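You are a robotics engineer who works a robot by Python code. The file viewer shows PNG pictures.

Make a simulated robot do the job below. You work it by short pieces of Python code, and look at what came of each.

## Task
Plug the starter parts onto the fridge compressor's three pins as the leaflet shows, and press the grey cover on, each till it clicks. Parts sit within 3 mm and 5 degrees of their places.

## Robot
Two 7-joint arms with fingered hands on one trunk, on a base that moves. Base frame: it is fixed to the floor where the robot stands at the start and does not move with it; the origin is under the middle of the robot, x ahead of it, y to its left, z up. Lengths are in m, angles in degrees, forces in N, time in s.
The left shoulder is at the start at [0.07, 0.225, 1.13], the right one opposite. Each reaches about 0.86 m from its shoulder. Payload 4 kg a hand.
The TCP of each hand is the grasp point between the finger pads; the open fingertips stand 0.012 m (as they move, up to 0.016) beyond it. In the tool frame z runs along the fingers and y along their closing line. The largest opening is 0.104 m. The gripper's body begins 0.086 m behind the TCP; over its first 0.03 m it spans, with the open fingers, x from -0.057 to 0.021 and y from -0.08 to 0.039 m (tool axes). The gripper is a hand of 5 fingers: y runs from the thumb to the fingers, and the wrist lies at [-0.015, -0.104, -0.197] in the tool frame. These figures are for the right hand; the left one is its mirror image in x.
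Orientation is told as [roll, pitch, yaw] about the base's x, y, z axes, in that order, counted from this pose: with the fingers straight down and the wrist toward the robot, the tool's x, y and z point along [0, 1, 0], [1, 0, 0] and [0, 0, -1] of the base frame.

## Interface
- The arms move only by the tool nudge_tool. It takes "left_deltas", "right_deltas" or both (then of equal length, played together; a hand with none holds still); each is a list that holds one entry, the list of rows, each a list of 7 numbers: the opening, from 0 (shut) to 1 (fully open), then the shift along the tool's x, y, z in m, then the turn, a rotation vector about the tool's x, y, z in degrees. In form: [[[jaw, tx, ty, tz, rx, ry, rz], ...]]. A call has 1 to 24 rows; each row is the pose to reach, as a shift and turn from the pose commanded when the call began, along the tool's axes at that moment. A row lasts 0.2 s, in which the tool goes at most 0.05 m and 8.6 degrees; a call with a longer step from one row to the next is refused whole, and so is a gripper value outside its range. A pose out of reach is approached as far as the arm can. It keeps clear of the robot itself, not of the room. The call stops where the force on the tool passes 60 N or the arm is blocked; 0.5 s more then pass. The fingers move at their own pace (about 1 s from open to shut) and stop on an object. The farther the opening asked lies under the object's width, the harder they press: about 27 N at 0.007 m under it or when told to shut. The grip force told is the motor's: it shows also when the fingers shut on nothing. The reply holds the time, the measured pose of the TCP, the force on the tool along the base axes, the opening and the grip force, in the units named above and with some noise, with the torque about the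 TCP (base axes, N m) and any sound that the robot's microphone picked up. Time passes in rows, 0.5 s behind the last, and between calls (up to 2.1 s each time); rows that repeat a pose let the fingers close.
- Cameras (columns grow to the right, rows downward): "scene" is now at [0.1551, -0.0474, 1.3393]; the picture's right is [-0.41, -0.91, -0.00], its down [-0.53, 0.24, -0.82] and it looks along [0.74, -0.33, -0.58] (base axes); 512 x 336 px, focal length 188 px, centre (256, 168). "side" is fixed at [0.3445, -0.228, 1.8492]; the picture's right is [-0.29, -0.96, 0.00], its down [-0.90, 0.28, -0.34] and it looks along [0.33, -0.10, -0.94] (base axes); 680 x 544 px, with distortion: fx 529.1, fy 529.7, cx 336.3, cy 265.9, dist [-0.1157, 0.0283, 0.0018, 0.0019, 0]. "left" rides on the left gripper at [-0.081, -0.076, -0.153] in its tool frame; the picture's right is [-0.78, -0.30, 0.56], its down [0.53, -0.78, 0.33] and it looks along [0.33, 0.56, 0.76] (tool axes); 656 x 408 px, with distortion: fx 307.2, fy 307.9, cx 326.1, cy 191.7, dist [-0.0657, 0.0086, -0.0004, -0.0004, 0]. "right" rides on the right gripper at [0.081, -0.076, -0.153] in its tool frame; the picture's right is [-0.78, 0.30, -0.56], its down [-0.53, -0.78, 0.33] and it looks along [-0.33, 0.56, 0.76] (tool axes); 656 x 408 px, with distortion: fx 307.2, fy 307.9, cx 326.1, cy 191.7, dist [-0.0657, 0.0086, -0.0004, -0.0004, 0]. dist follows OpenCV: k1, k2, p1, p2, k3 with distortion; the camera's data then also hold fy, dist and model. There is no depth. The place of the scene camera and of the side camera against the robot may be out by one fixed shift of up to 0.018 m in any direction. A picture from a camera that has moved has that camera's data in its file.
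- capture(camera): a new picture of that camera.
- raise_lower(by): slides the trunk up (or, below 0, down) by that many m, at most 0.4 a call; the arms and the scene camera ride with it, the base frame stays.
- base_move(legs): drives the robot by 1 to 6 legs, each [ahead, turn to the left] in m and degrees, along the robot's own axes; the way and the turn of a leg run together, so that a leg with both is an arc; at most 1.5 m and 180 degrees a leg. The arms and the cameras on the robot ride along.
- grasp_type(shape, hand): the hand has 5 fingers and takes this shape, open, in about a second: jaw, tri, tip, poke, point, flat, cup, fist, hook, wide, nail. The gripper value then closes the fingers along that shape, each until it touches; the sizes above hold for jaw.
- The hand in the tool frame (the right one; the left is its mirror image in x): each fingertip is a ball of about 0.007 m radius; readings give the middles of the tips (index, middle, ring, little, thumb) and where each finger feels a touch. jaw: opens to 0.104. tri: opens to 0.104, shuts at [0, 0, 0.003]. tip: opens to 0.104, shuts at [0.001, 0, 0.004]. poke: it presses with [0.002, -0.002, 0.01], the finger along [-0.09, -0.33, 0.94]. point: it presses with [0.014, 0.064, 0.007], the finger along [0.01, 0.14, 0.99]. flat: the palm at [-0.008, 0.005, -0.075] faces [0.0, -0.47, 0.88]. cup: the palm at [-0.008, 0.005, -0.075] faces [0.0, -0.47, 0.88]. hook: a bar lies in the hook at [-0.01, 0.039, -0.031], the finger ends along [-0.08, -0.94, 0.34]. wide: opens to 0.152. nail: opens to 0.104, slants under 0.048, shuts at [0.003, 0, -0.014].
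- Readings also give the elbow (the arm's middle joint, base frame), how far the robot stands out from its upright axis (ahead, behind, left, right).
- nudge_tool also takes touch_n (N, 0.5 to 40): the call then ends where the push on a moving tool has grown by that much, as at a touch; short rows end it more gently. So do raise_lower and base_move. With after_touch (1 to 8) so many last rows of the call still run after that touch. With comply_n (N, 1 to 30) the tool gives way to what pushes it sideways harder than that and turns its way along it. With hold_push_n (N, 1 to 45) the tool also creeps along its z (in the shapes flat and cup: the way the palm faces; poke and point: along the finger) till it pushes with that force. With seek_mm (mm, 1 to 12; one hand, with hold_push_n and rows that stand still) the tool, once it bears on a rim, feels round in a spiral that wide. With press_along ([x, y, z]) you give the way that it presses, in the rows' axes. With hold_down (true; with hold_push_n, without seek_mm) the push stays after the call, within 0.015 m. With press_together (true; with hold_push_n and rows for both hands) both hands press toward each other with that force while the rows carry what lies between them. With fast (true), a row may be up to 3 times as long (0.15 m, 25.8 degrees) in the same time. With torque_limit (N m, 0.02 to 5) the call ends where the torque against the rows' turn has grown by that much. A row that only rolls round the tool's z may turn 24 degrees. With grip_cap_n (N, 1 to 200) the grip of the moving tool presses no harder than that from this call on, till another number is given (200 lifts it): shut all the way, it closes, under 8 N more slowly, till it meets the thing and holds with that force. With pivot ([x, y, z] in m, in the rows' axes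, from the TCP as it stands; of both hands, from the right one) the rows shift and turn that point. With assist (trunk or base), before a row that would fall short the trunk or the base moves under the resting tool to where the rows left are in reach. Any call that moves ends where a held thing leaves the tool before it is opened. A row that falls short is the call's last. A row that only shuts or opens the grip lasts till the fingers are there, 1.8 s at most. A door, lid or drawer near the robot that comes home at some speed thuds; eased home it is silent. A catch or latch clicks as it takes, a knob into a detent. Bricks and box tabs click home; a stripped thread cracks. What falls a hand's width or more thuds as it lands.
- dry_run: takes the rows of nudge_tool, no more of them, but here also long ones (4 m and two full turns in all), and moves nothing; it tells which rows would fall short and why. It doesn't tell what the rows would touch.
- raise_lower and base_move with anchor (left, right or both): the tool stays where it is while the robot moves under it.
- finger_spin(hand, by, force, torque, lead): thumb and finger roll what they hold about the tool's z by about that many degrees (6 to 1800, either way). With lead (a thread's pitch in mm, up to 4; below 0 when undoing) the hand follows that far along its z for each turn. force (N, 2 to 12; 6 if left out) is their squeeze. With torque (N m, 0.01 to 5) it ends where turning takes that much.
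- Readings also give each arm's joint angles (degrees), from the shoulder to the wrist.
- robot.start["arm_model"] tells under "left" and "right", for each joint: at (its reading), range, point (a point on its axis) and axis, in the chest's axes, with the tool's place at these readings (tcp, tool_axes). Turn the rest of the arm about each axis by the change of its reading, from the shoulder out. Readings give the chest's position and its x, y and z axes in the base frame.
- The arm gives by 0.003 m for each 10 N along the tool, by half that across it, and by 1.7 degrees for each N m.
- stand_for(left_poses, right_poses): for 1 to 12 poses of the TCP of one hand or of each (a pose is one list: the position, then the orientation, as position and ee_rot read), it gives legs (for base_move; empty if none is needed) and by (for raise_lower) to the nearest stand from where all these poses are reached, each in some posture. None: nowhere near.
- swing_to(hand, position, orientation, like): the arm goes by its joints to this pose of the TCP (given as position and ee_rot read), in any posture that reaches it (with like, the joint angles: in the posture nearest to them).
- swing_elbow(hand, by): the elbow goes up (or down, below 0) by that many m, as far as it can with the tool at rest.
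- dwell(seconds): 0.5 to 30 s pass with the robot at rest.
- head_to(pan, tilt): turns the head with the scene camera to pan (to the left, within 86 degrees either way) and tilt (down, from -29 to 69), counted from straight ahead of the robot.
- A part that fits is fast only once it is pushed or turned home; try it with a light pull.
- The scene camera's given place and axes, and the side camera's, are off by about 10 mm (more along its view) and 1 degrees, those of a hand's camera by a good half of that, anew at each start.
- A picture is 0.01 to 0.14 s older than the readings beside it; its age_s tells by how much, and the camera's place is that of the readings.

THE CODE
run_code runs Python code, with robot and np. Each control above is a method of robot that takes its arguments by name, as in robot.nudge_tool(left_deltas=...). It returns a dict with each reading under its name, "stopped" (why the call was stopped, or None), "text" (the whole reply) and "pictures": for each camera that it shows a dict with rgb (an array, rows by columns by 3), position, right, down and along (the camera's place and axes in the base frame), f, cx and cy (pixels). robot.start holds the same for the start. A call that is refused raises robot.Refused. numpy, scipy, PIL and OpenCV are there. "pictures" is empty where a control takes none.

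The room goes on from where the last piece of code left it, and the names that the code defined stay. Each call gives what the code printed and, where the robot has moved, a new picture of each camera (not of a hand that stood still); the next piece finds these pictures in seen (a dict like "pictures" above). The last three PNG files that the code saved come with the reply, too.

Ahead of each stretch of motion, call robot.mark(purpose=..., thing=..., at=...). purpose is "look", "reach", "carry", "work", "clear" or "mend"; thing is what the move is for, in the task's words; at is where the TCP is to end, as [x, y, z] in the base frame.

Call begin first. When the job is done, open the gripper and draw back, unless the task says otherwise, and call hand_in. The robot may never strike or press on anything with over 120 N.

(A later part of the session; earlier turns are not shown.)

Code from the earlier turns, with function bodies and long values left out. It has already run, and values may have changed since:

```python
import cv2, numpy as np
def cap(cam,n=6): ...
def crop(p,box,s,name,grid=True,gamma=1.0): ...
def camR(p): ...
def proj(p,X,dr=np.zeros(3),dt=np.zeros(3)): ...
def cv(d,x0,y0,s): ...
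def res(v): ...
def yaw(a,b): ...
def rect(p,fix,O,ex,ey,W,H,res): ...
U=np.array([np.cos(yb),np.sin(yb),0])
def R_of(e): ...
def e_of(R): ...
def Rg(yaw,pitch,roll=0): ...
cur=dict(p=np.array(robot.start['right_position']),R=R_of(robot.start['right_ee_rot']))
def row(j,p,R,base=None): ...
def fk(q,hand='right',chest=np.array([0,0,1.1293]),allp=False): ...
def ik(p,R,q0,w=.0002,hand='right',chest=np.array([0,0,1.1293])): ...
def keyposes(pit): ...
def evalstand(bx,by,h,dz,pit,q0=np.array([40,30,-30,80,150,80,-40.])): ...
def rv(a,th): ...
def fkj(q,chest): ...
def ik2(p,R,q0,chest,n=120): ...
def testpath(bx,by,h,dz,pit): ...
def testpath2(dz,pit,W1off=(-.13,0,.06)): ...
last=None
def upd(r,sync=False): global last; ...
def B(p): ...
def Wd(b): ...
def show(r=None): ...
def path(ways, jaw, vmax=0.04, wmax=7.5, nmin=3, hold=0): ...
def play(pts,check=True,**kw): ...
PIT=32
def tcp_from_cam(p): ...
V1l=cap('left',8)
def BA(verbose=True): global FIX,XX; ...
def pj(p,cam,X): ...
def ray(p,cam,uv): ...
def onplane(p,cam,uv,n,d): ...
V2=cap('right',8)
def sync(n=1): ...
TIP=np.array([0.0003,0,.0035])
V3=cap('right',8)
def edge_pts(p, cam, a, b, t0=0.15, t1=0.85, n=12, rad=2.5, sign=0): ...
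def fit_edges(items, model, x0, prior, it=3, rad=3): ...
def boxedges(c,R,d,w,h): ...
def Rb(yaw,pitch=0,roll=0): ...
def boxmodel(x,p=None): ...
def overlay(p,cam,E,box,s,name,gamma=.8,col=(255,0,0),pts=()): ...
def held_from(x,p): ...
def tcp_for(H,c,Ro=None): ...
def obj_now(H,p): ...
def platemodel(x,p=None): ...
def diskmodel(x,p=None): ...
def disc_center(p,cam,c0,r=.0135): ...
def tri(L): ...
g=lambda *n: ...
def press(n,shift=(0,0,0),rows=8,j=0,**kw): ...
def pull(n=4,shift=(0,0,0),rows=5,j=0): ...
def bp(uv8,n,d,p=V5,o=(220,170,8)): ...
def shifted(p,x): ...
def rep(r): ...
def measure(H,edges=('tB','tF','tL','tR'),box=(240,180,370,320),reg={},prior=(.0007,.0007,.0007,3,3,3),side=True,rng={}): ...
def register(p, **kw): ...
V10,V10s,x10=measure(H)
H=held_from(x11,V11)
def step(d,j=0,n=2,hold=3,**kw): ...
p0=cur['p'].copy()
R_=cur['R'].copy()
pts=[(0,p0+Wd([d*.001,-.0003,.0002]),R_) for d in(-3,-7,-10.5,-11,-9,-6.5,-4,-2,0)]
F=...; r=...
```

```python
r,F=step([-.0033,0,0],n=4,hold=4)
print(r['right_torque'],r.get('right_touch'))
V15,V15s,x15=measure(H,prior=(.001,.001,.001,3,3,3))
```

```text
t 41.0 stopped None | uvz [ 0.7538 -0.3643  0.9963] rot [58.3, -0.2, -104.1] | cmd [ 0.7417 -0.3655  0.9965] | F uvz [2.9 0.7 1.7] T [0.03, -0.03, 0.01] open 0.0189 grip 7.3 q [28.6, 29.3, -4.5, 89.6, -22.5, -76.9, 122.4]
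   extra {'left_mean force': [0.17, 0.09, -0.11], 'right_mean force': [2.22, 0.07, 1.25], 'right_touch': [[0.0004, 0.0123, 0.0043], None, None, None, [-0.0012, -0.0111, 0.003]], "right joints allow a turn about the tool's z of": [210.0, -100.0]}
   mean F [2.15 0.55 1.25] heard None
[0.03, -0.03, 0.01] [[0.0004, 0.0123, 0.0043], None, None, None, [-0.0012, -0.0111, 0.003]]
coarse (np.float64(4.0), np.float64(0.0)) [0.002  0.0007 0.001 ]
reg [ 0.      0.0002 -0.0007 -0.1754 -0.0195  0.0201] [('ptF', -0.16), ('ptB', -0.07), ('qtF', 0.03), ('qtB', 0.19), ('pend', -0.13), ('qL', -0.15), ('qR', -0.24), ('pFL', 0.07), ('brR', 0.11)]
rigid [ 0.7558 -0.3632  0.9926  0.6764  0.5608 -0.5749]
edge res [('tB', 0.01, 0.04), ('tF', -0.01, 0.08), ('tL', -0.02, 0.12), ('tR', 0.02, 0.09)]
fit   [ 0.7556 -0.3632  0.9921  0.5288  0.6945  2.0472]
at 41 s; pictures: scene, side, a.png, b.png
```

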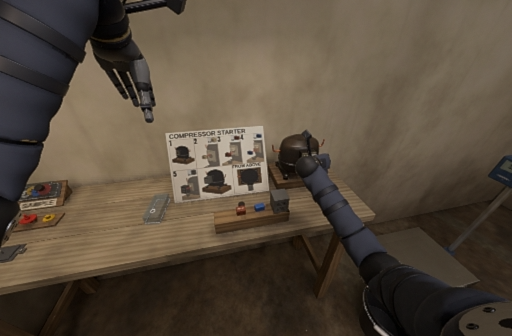

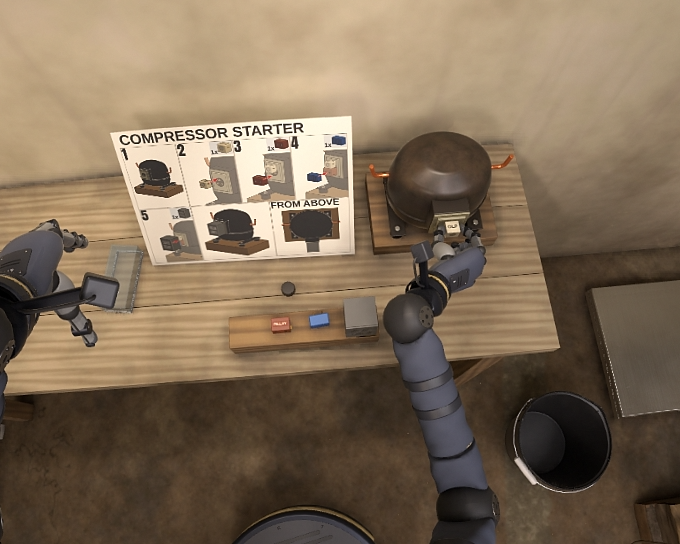

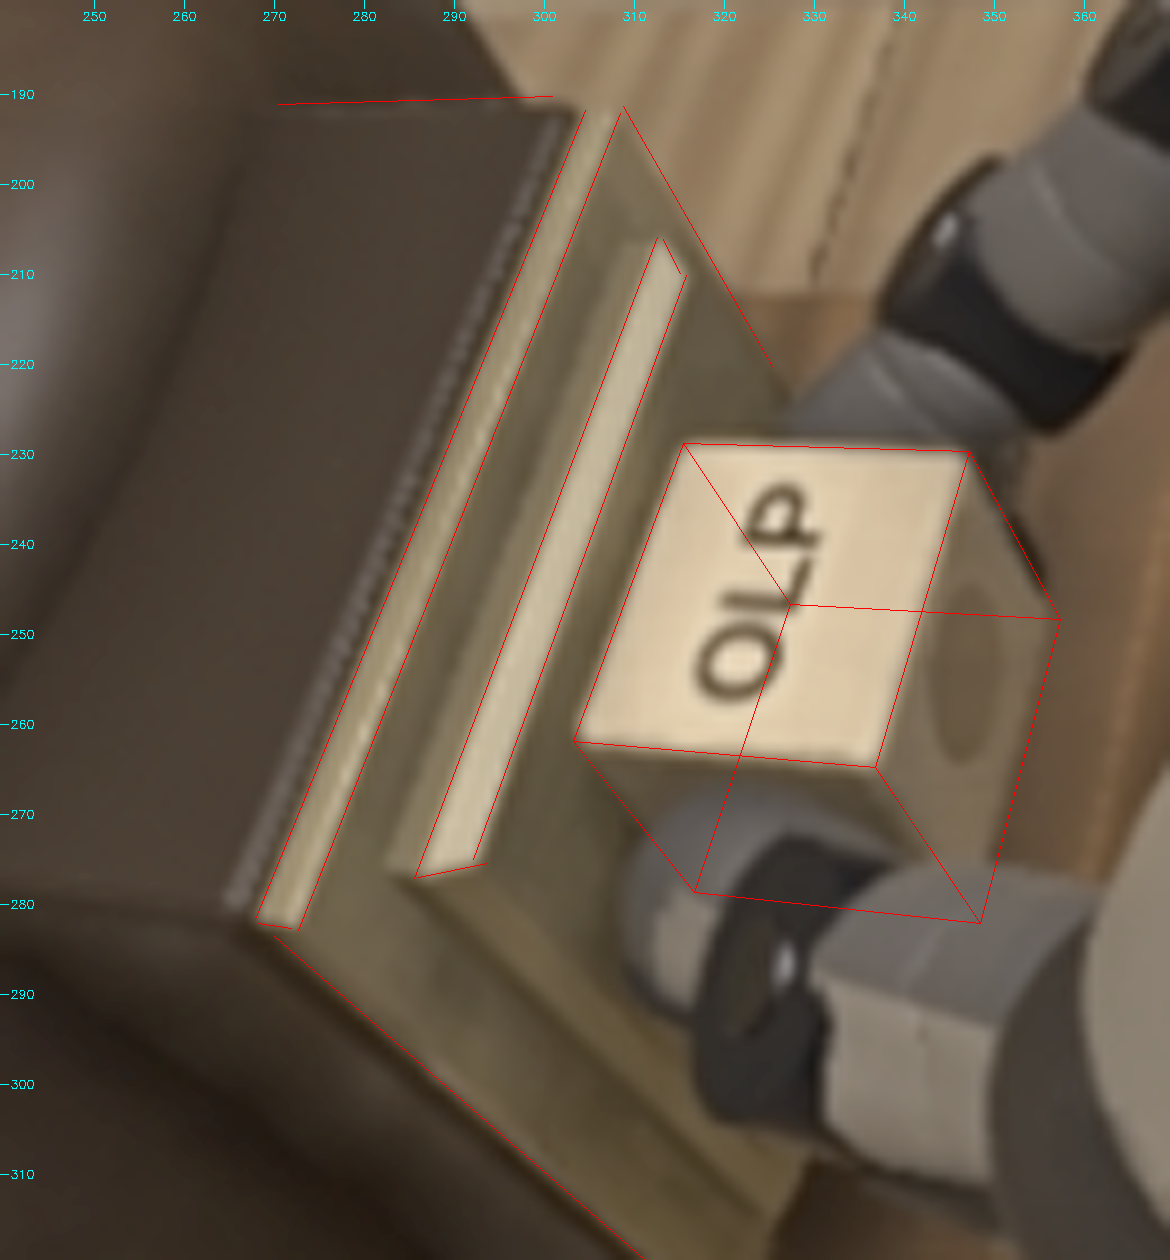

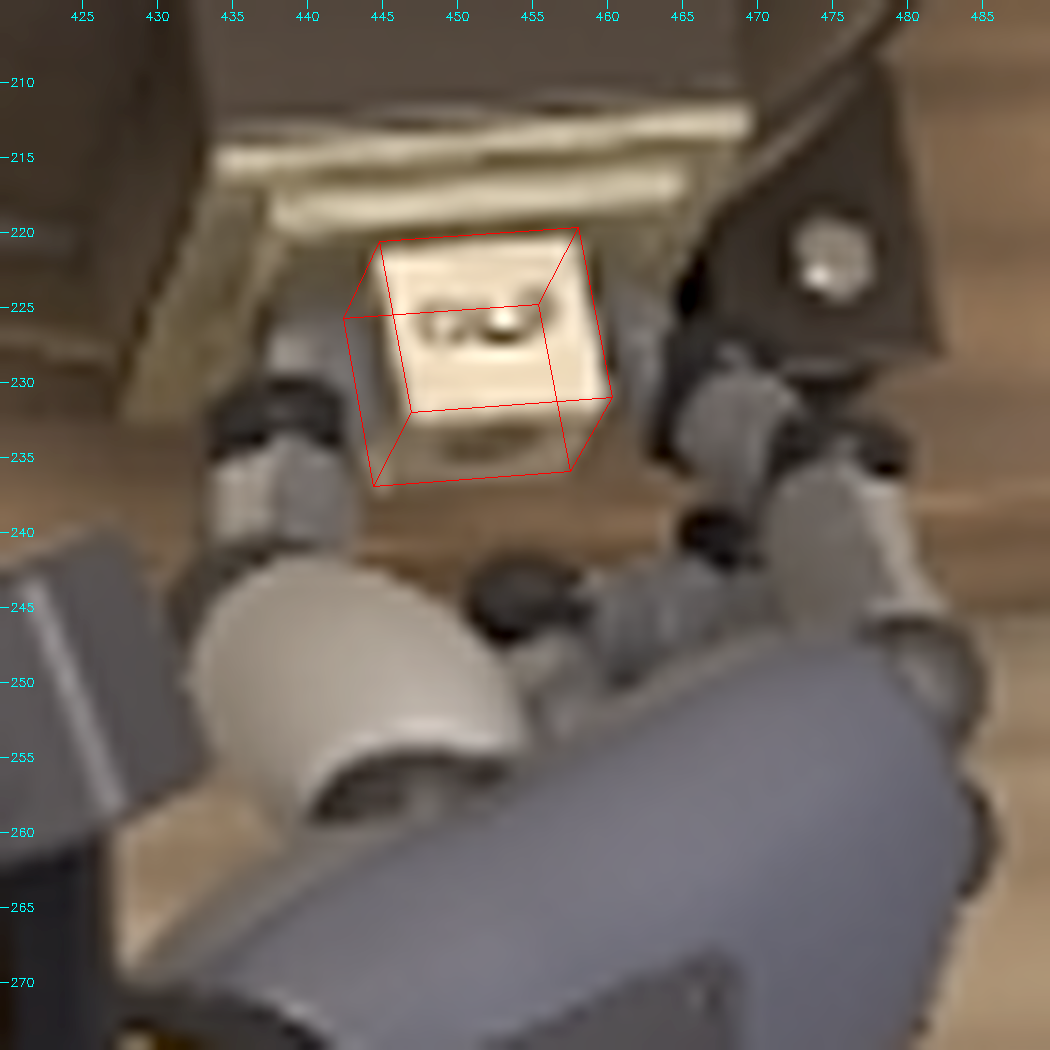

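```python
r,F=step([-.0011,0,.0003],n=2,hold=4)
print(r['right_torque'],r.get('right_touch'))
```

```text
t 42.1 stopped None | uvz [ 0.7533 -0.3643  0.996 ] rot [58.3, -0.2, -104.1] | cmd [ 0.7406 -0.3655  0.9968] | F uvz [ 4.7 -1.5  1.9] T [0.02, -0.01, -0.02] open 0.0184 grip 7.5 q [28.4, 29.3, -4.4, 89.9, -22.6, -76.9, 122.4]
   extra {'left_mean force': [0.19, 0.38, 0.04], 'right_mean force': [4.39, -1.41, 2.4], 'right_touch': [[0.0014, 0.0113, 0.0036], None, None, None, [-0.001, -0.0118, 0.0032]], "right joints allow a turn about the tool's z of": [210.0, -100.0]}
   mean F [ 4.59 -0.43  2.4 ] heard None
[0.02, -0.01, -0.02] [[0.0014, 0.0113, 0.0036], None, None, None, [-0.001, -0.0118, 0.0032]]
at 42 s; pictures: scene, side
```

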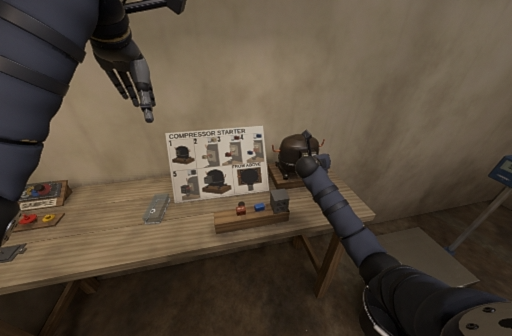

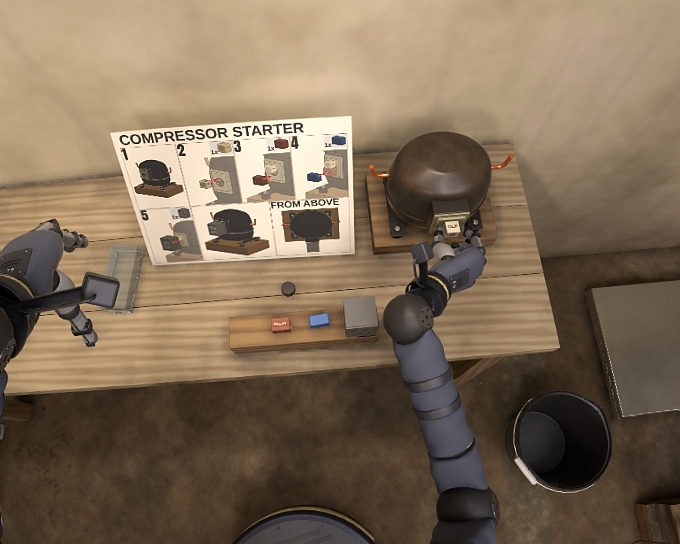

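```python
it=[(V3,'right',e,.15,.85) for e in('tB','tR','tF','BL')]+[(V2,'right',e,.15,.85) for e in('tB','tR','BL','bL')]+[(V2,'right','tL',.1,.6),(V3,'right','tL',.1,.8)]+[(V10s,'side',e,.2,.8) for e in('tB','tL','tR','tF')]+[(V1l,'left',e,.2,.8) for e in ()]
xr,sd=fit_edges(it,boxmodel,[.6359,-.0489,.8875,1.4,0,0,.0228,.033,.0235],[.003,.003,.003,3,.01,.01,.002,.002,.002],rad=2); print(xr,sd)
overlay(V3,'right',boxmodel(xr),(300,135,390,225),12,'c.png')
robot.mark(purpose='clear',thing='OLP (overload protector)',at=list(map(float,Wd([.715,-.362,.998]))))
p0=cur['p'].copy(); R_=cur['R'].copy()
r=play([(0,p0+Wd([.0024,0,-.0005]),R_),(.36,p0+Wd([.0024,0,-.0005]),R_),(.40,p0+Wd([.0024,0,-.0005]),R_)],check=False); rep(r)
print(sync())
Rr_=Rg(-12.5+xr[3]-.8,PIT); g=Wd([xr[0]-.0012,xr[1],xr[2]+.0025]); T=g-Rr_@TIP
robot.mark(purpose='reach',thing='relay',at=list(map(float,T)))
ways=[(cur['p']+Wd([-.035,0,.003]),cur['R']),(Wd([.672,-.29,1.003]),Rr_),(Wd([.632,-.12,.992]),Rr_),(T+Wd([-.014,-.002,.04]),Rr_),(T+Wd([-.004,0,.009]),Rr_),(T,Rr_)]
pts=path(ways,(.40,.49),vmax=.033,hold=1); print(len(pts))
r=play(pts); rep(r)
V16=cap('right',6); V16s=cap('side',6); ft=np.array(last['right_fingertips']); tp,tR=tcp_from_cam(V16); print(B(tp),e_of(tR),B(tp+tR@ft[0]),B(tp+tR@ft[4]),B(g))
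overlay(V16,'right',boxmodel(xr),(270,170,410,330),8,'a.png')
crop(V16s,(240,195,500,380),5,'b.png',gamma=.8);
```

```text
edge res [('tB', -0.27, 0.12), ('tR', 0.11, 0.13), ('tF', -0.05, 0.13), ('BL', 0.19, 0.06), ('tB', -0.02, 0.1), ('tR', -0.42, 0.06), ('BL', -0.51, 0.07), ('bL', -0.14, 0.61), ('tL', -0.1, 0.07), ('tL', 0.65, 0.23), ('tB', 0.43, 0.11), ('tL', -0.6, 0.4), ('tR', 0.49, 0.13), ('tF', 0.14, 0.11)]
[ 0.6361 -0.0488  0.8875  1.0179  0.     -0.0008  0.0234  0.033   0.0226] [0.0002 0.0002 0.0003 0.4558 0.01   0.01   0.0001 0.0002 0.0003]
t 44.2 stopped None | uvz [ 0.7547 -0.3648  0.995 ] rot [58.3, -0.2, -104.1] | cmd [ 0.743  -0.3655  0.9963] | F uvz [-0.   0.2 -0.4] T [0.0, -0.01, -0.02] open 0.0405 grip 0.0 q [28.5, 29.2, -4.5, 89.5, -22.7, -76.8, 122.4]
   extra {'left_mean force': [0.15, -0.25, -0.16], 'right_mean force': [-0.18, -0.2, 0.32], "right joints allow a turn about the tool's z of": [210.0, -100.0]}
['clock: 44.2']
(array([ 0.7523, -0.3637,  0.9945]), array([  58.2926,   -0.232 , -104.1207]))
16
t 47.6 stopped None | uvz [ 0.6316 -0.0485  0.8914] rot [58.2, -0.2, -102.4] | cmd [ 0.6318 -0.0488  0.8916] | F uvz [0.7 0.4 1.1] T [-0.01, 0.02, 0.0] open 0.0489 grip 0.0 q [22.3, 1.2, -34.6, 89.3, -52.2, -97.4, 144.1]
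   extra {"right joints allow a turn about the tool's z of": [30.0, -360.0]}
['clock: 47.6']
[ 0.6306 -0.0484  0.8905] [  58.1167   -0.1162 -102.4705] [ 0.6341 -0.0804  0.8892] [ 0.6335 -0.0151  0.8887] [ 0.6349 -0.0488  0.89  ]
at 48 s; pictures: scene, right, side, c.png, a.png, b.png
```

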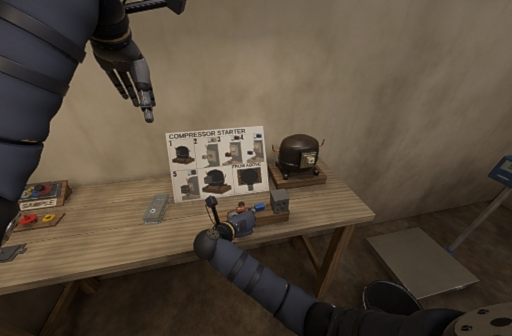

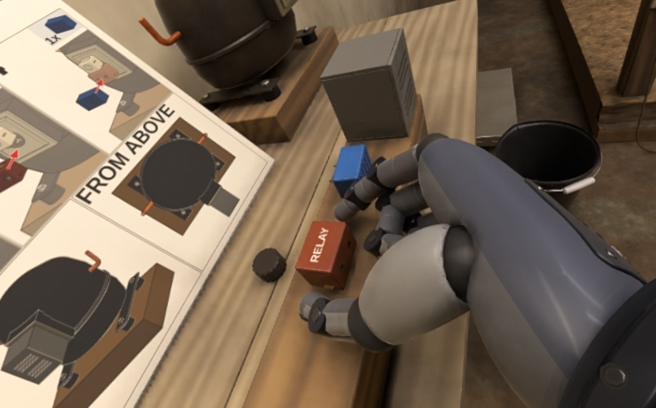

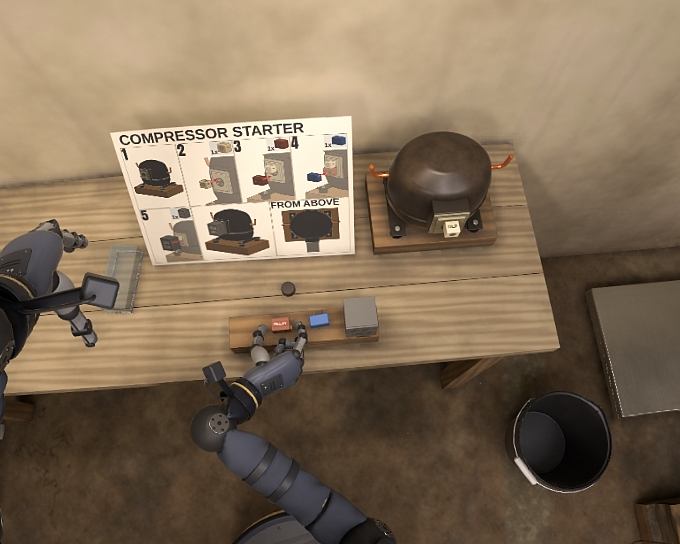

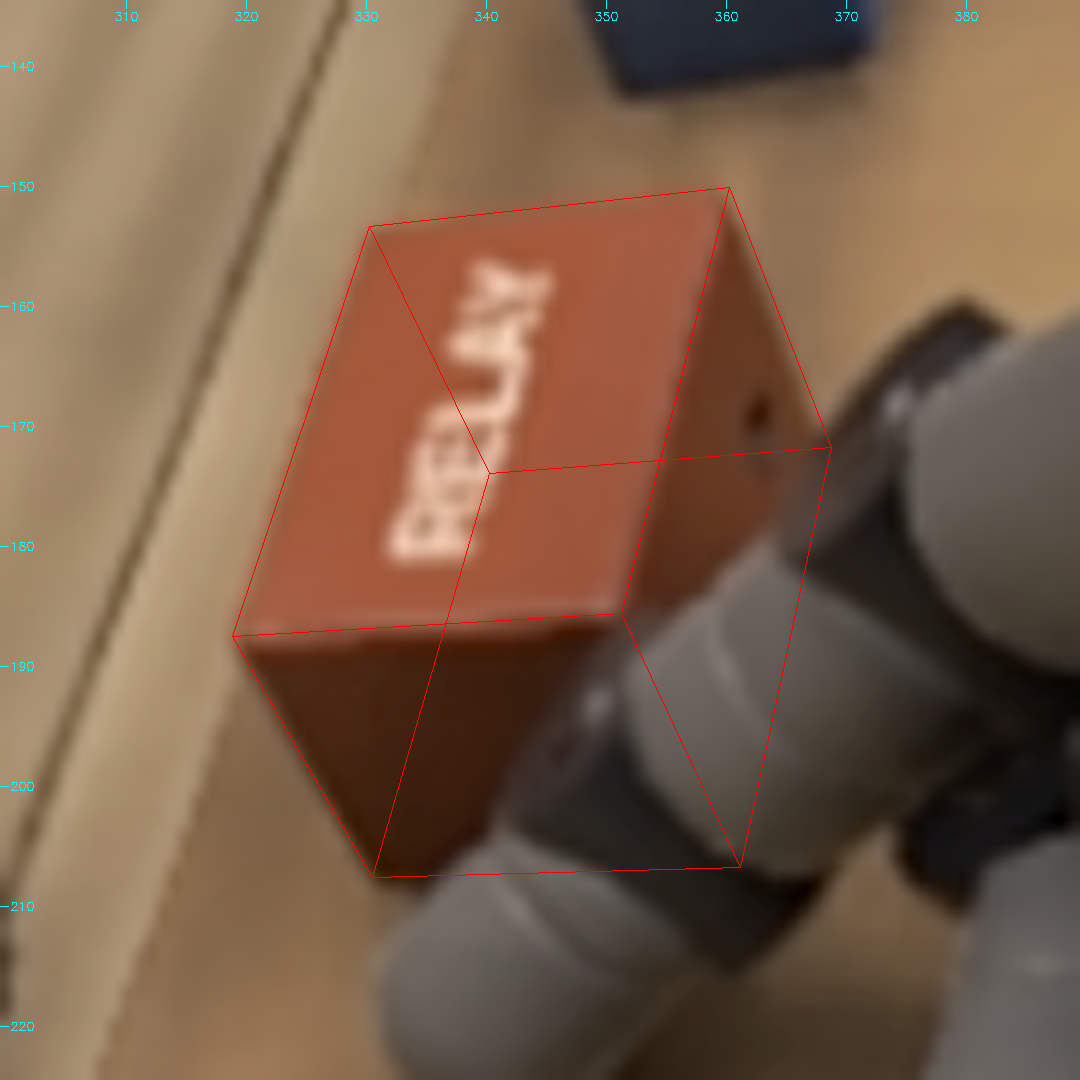

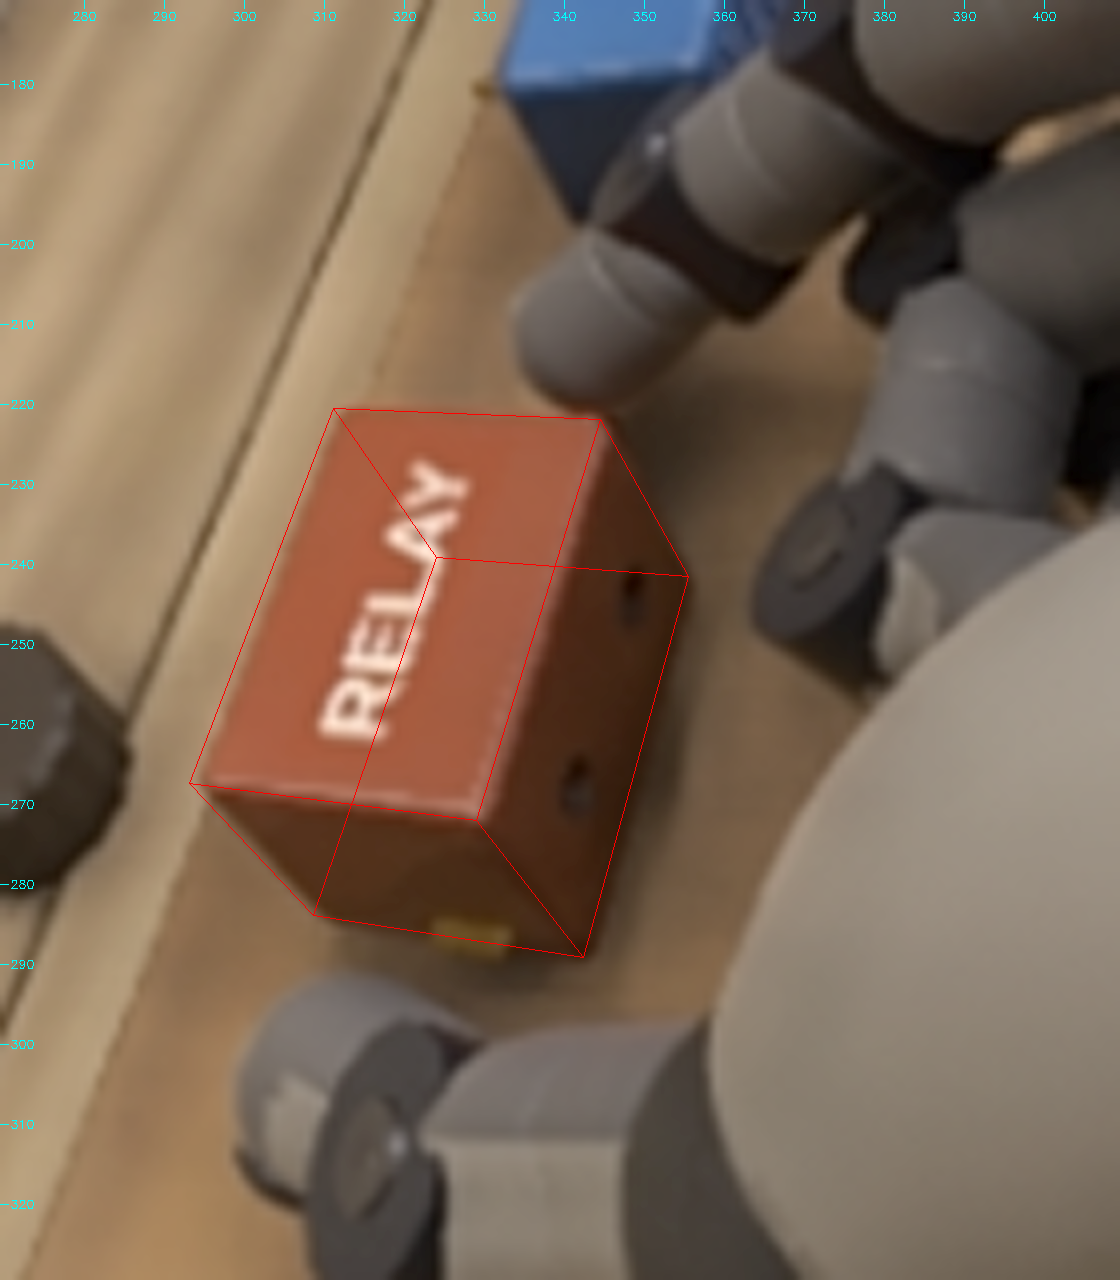

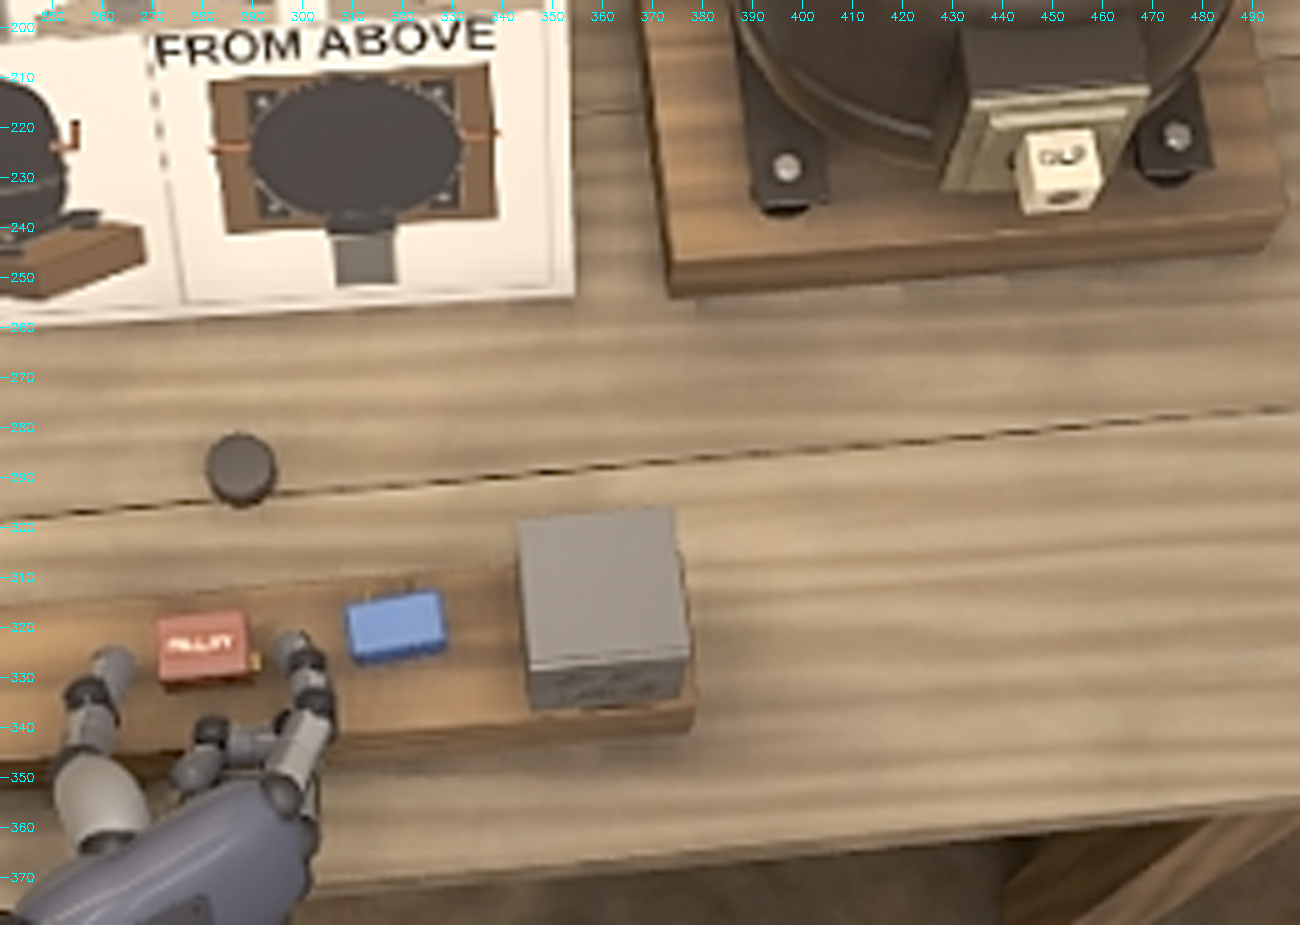

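```python
T=cur['p']+Wd([.0003,-.0005,.0005])
r=play([(.38,T,cur['R']),(0,T,cur['R']),(0,T,cur['R'])],check=False,grip_cap_n=200); rep(r)
V17=cap('right',8); V17s=cap('side',6)
it=[(V16,'right',e,.15,.85) for e in('tB','tF','tL','tR','BL','FR','bF')]+[(V16,'right','bL',.05,.35)]
xr16,sd=fit_edges(it,boxmodel,xr,[.002,.002,.0003,2,.01,.01,.0005,.0005,.0005],rad=2.2); print(xr16,sd)
it=[(V17,'right',e,.15,.85) for e in('tB','tF','tL','tR','FR')]+[(V17,'right','bF',.4,.9)]
x17,sd=fit_edges(it,boxmodel,xr16,[.002,.002,.0003,3,1,1,1e-5,1e-5,1e-5],rad=3); print(x17,sd)
overlay(V16,'right',boxmodel(xr16),(280,195,390,315),10,'a.png'); overlay(V17,'right',boxmodel(x17),(280,195,390,315),10,'b.png')
H=held_from(x17,V17); print(H)
```

```text
t 49.4 stopped None | uvz [ 0.6326 -0.0499  0.8928] rot [58.1, -0.1, -102.4] | cmd [ 0.6321 -0.0493  0.8921] | F uvz [0.5 0.2 0.4] T [-0.02, -0.01, 0.0] open 0.027 grip 27.0 q [22.5, 1.2, -34.5, 89.4, -52.0, -97.4, 143.8]
   extra {'left_mean force': [0.12, 0.06, 0.1], 'right_mean force': [-0.01, -0.25, 1.17], 'right_touch': [[0.0017, 0.017, 0.0043], None, None, None, [-0.0003, -0.0169, 0.0031]], "right joints allow a turn about the tool's z of": [30.0, -360.0]}
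['clock: 49.4']
edge res [('tB', -0.01, 0.09), ('tF', 0.25, 0.18), ('tL', -0.15, 0.14), ('tR', -0.18, 0.39), ('BL', -0.03, 0.05), ('FR', 0.18, 0.27), ('bF', -0.11, 0.16), ('bL', 0.2, 0.12)]
[ 0.6352 -0.0487  0.8875  1.703  -0.0004 -0.0002  0.0233  0.033   0.0234] [0.0002 0.0002 0.0003 0.3852 0.01   0.01   0.0001 0.0001 0.0002]
edge res [('tB', -0.12, 0.05), ('tF', 0.13, 0.2), ('tL', 0.05, 0.17), ('tR', -0.18, 0.1), ('FR', 0.26, 0.38), ('bF', 0.15, 0.17)]
[ 0.6351 -0.048   0.8878  3.1153 -0.1995 -0.6174  0.0233  0.033   0.0234] [0.0002 0.0003 0.0004 0.4372 0.3257 0.4324 0.     0.     0.    ]
{'t': array([-0.0011, -0.0003,  0.0055]), 'R': array([[ 0.5317, -0.036 ,  0.8462],
       [-0.0526, -0.9986, -0.0095],
       [ 0.8453, -0.0395, -0.5328]]), 'dims': array([0.0233, 0.033 , 0.0234])}
at 49 s; pictures: scene, right, side, a.png, b.png
```

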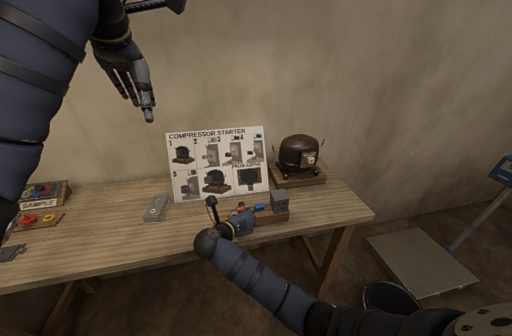

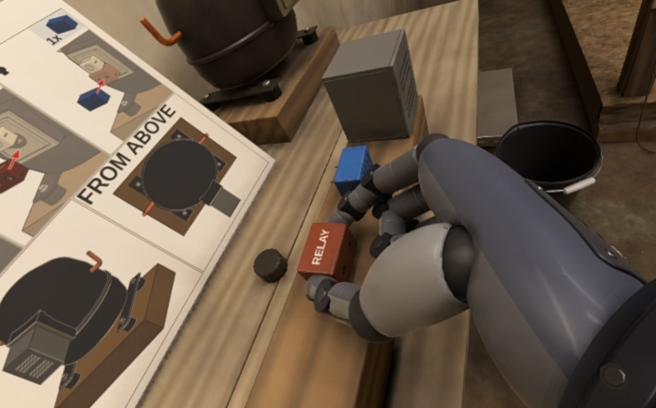

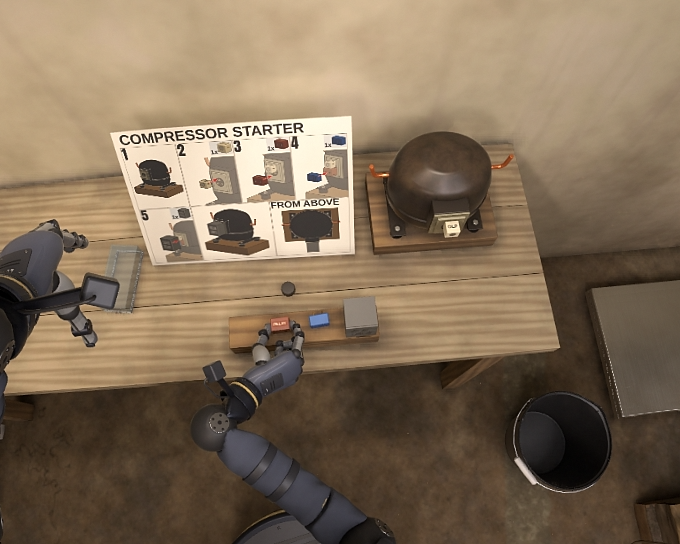

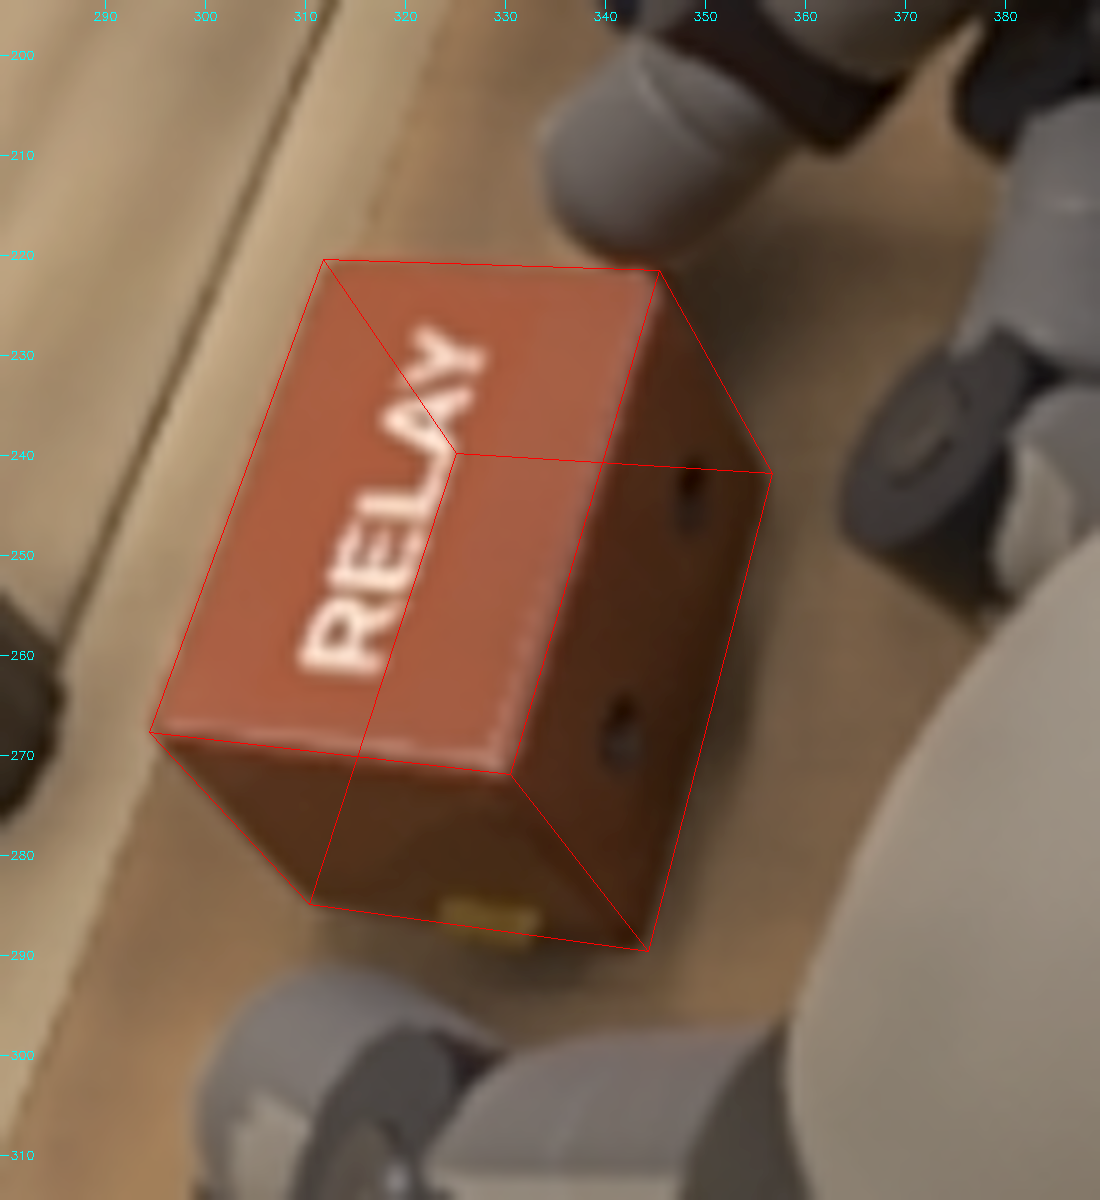

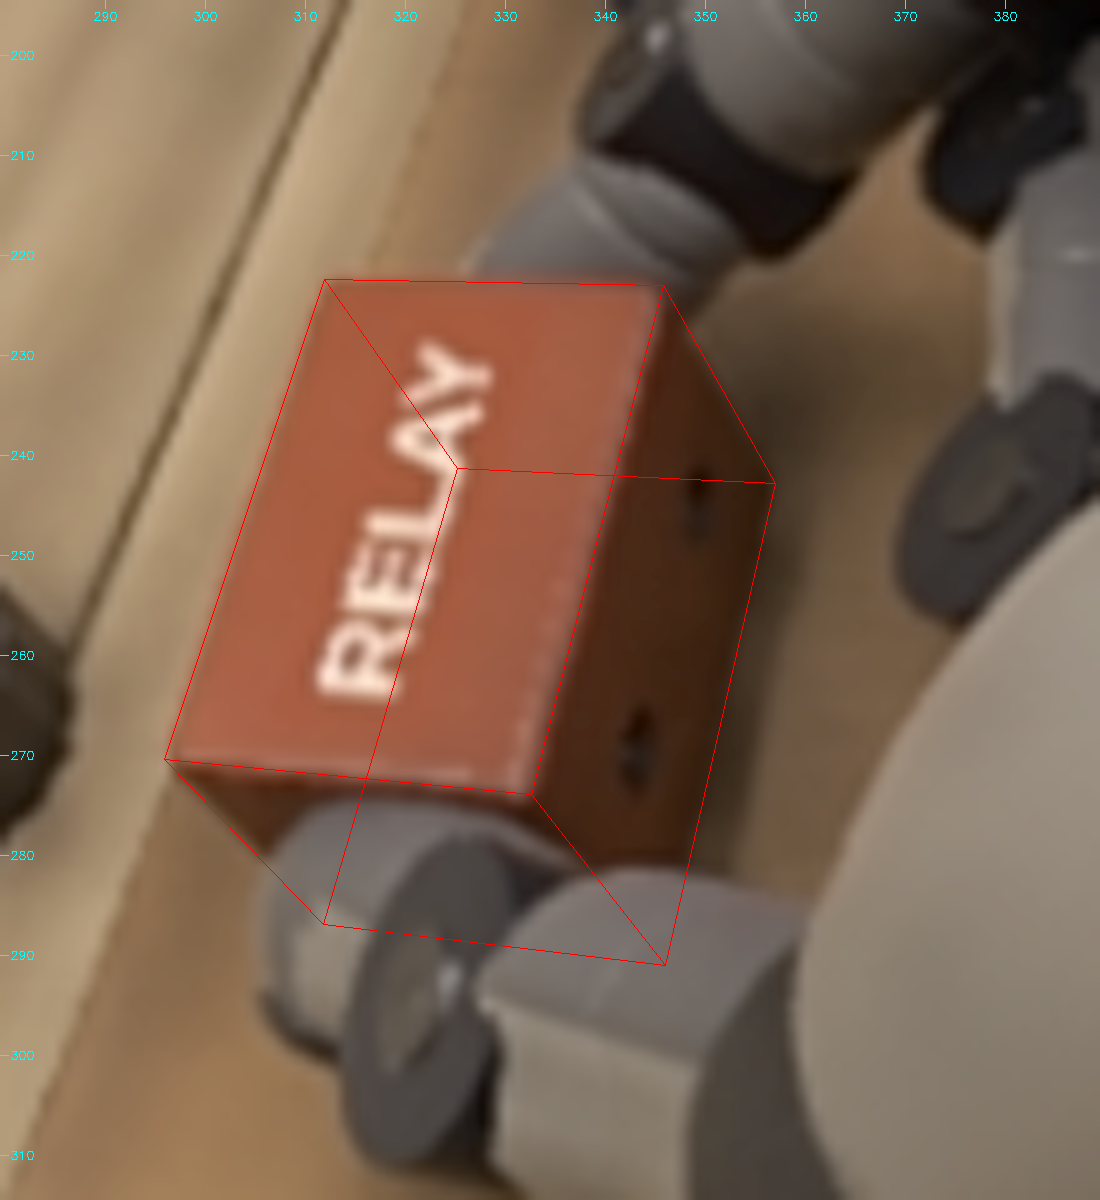

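```python
sync()
T,R=tcp_for(H,[.7225,-.363,.9695],Rb(.4,0,0))
robot.mark(purpose='carry',thing='relay',at=list(map(float,tcp_for(H,[.755,-.363,.9695])[0])))
ways=[(cur['p']+Wd([0,-.001,.025]),cur['R']),(Wd([.638,-.10,.98]),R),(Wd([.672,-.26,.99]),R),(T+Wd([-.018,.006,.003]),R),(T,R)]
pts=path(ways,0,vmax=.033,hold=1); print(len(pts))
r=play(pts); rep(r)
V18,V18s,x18=measure(H,edges=('tB','tF','tL','tR','FR'),box=(220,170,380,320))
xolp=x15.copy(); xolp[3:6]=[.5,0,1]
it=[(V18,'right',e,.15,.85) for e in('tB','tF','tL','tR')]
xolp18,sd=fit_edges(it,boxmodel,xolp,[.0005,.0005,.0005,2,.3,2,1e-5,1e-5,1e-5],rad=2.5); print(xolp18)
overlay(V18,'right',list(boxmodel(xolp18).values())+list(boxmodel(x18).values()),(255,205,365,305),11,'c.png');
```

```text
15
t 52.8 stopped None | uvz [ 0.7232 -0.3657  0.9723] rot [57.6, 0.3, -104.9] | cmd [ 0.7184 -0.3632  0.9734] | F uvz [ 0.3 -0.  -0.6] T [0.01, -0.01, -0.03] open 0.0268 grip 27.1 q [22.1, 29.4, -3.0, 95.2, -23.0, -78.5, 124.2]
   extra {'right_touch': [[0.0023, 0.0179, 0.0042], None, None, None, [0.001, -0.0173, 0.0034]], "right joints allow a turn about the tool's z of": [210.0, -140.0]}
['clock: 52.8']
coarse (np.float64(1.0), np.float64(0.0)) [0.0004 0.0002 0.0003]
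reg [ 0.0002 -0.0001 -0.0004 -0.0374  0.017   0.0168] [('ptF', 0.08), ('ptB', -0.06), ('qtF', 0.03), ('qtB', -0.08), ('pend', -0.08), ('qL', 0.1), ('qR', -0.08), ('pFL', 0.01), ('brR', 0.02)]
rigid [ 0.727  -0.3639  0.969   0.6154  0.1218 -0.1387]
edge res [('tB', -0.06, 0.1), ('tF', 0.04, 0.14), ('tL', 0.04, 0.33), ('tR', -0.0, 0.17), ('FR', -0.07, 0.39)]
fit   [ 0.7273 -0.3638  0.9696 -0.721  -0.556   1.3054]
edge res [('tB', -0.15, 0.07), ('tF', 0.12, 0.04), ('tL', 0.01, 0.08), ('tR', -0.0, 0.01)]
[ 0.7556 -0.3631  0.9926  0.756  -0.3134  1.5702  0.0216  0.0235  0.0205]
at 53 s; pictures: scene, right, side, a.png, b.png, c.png
```

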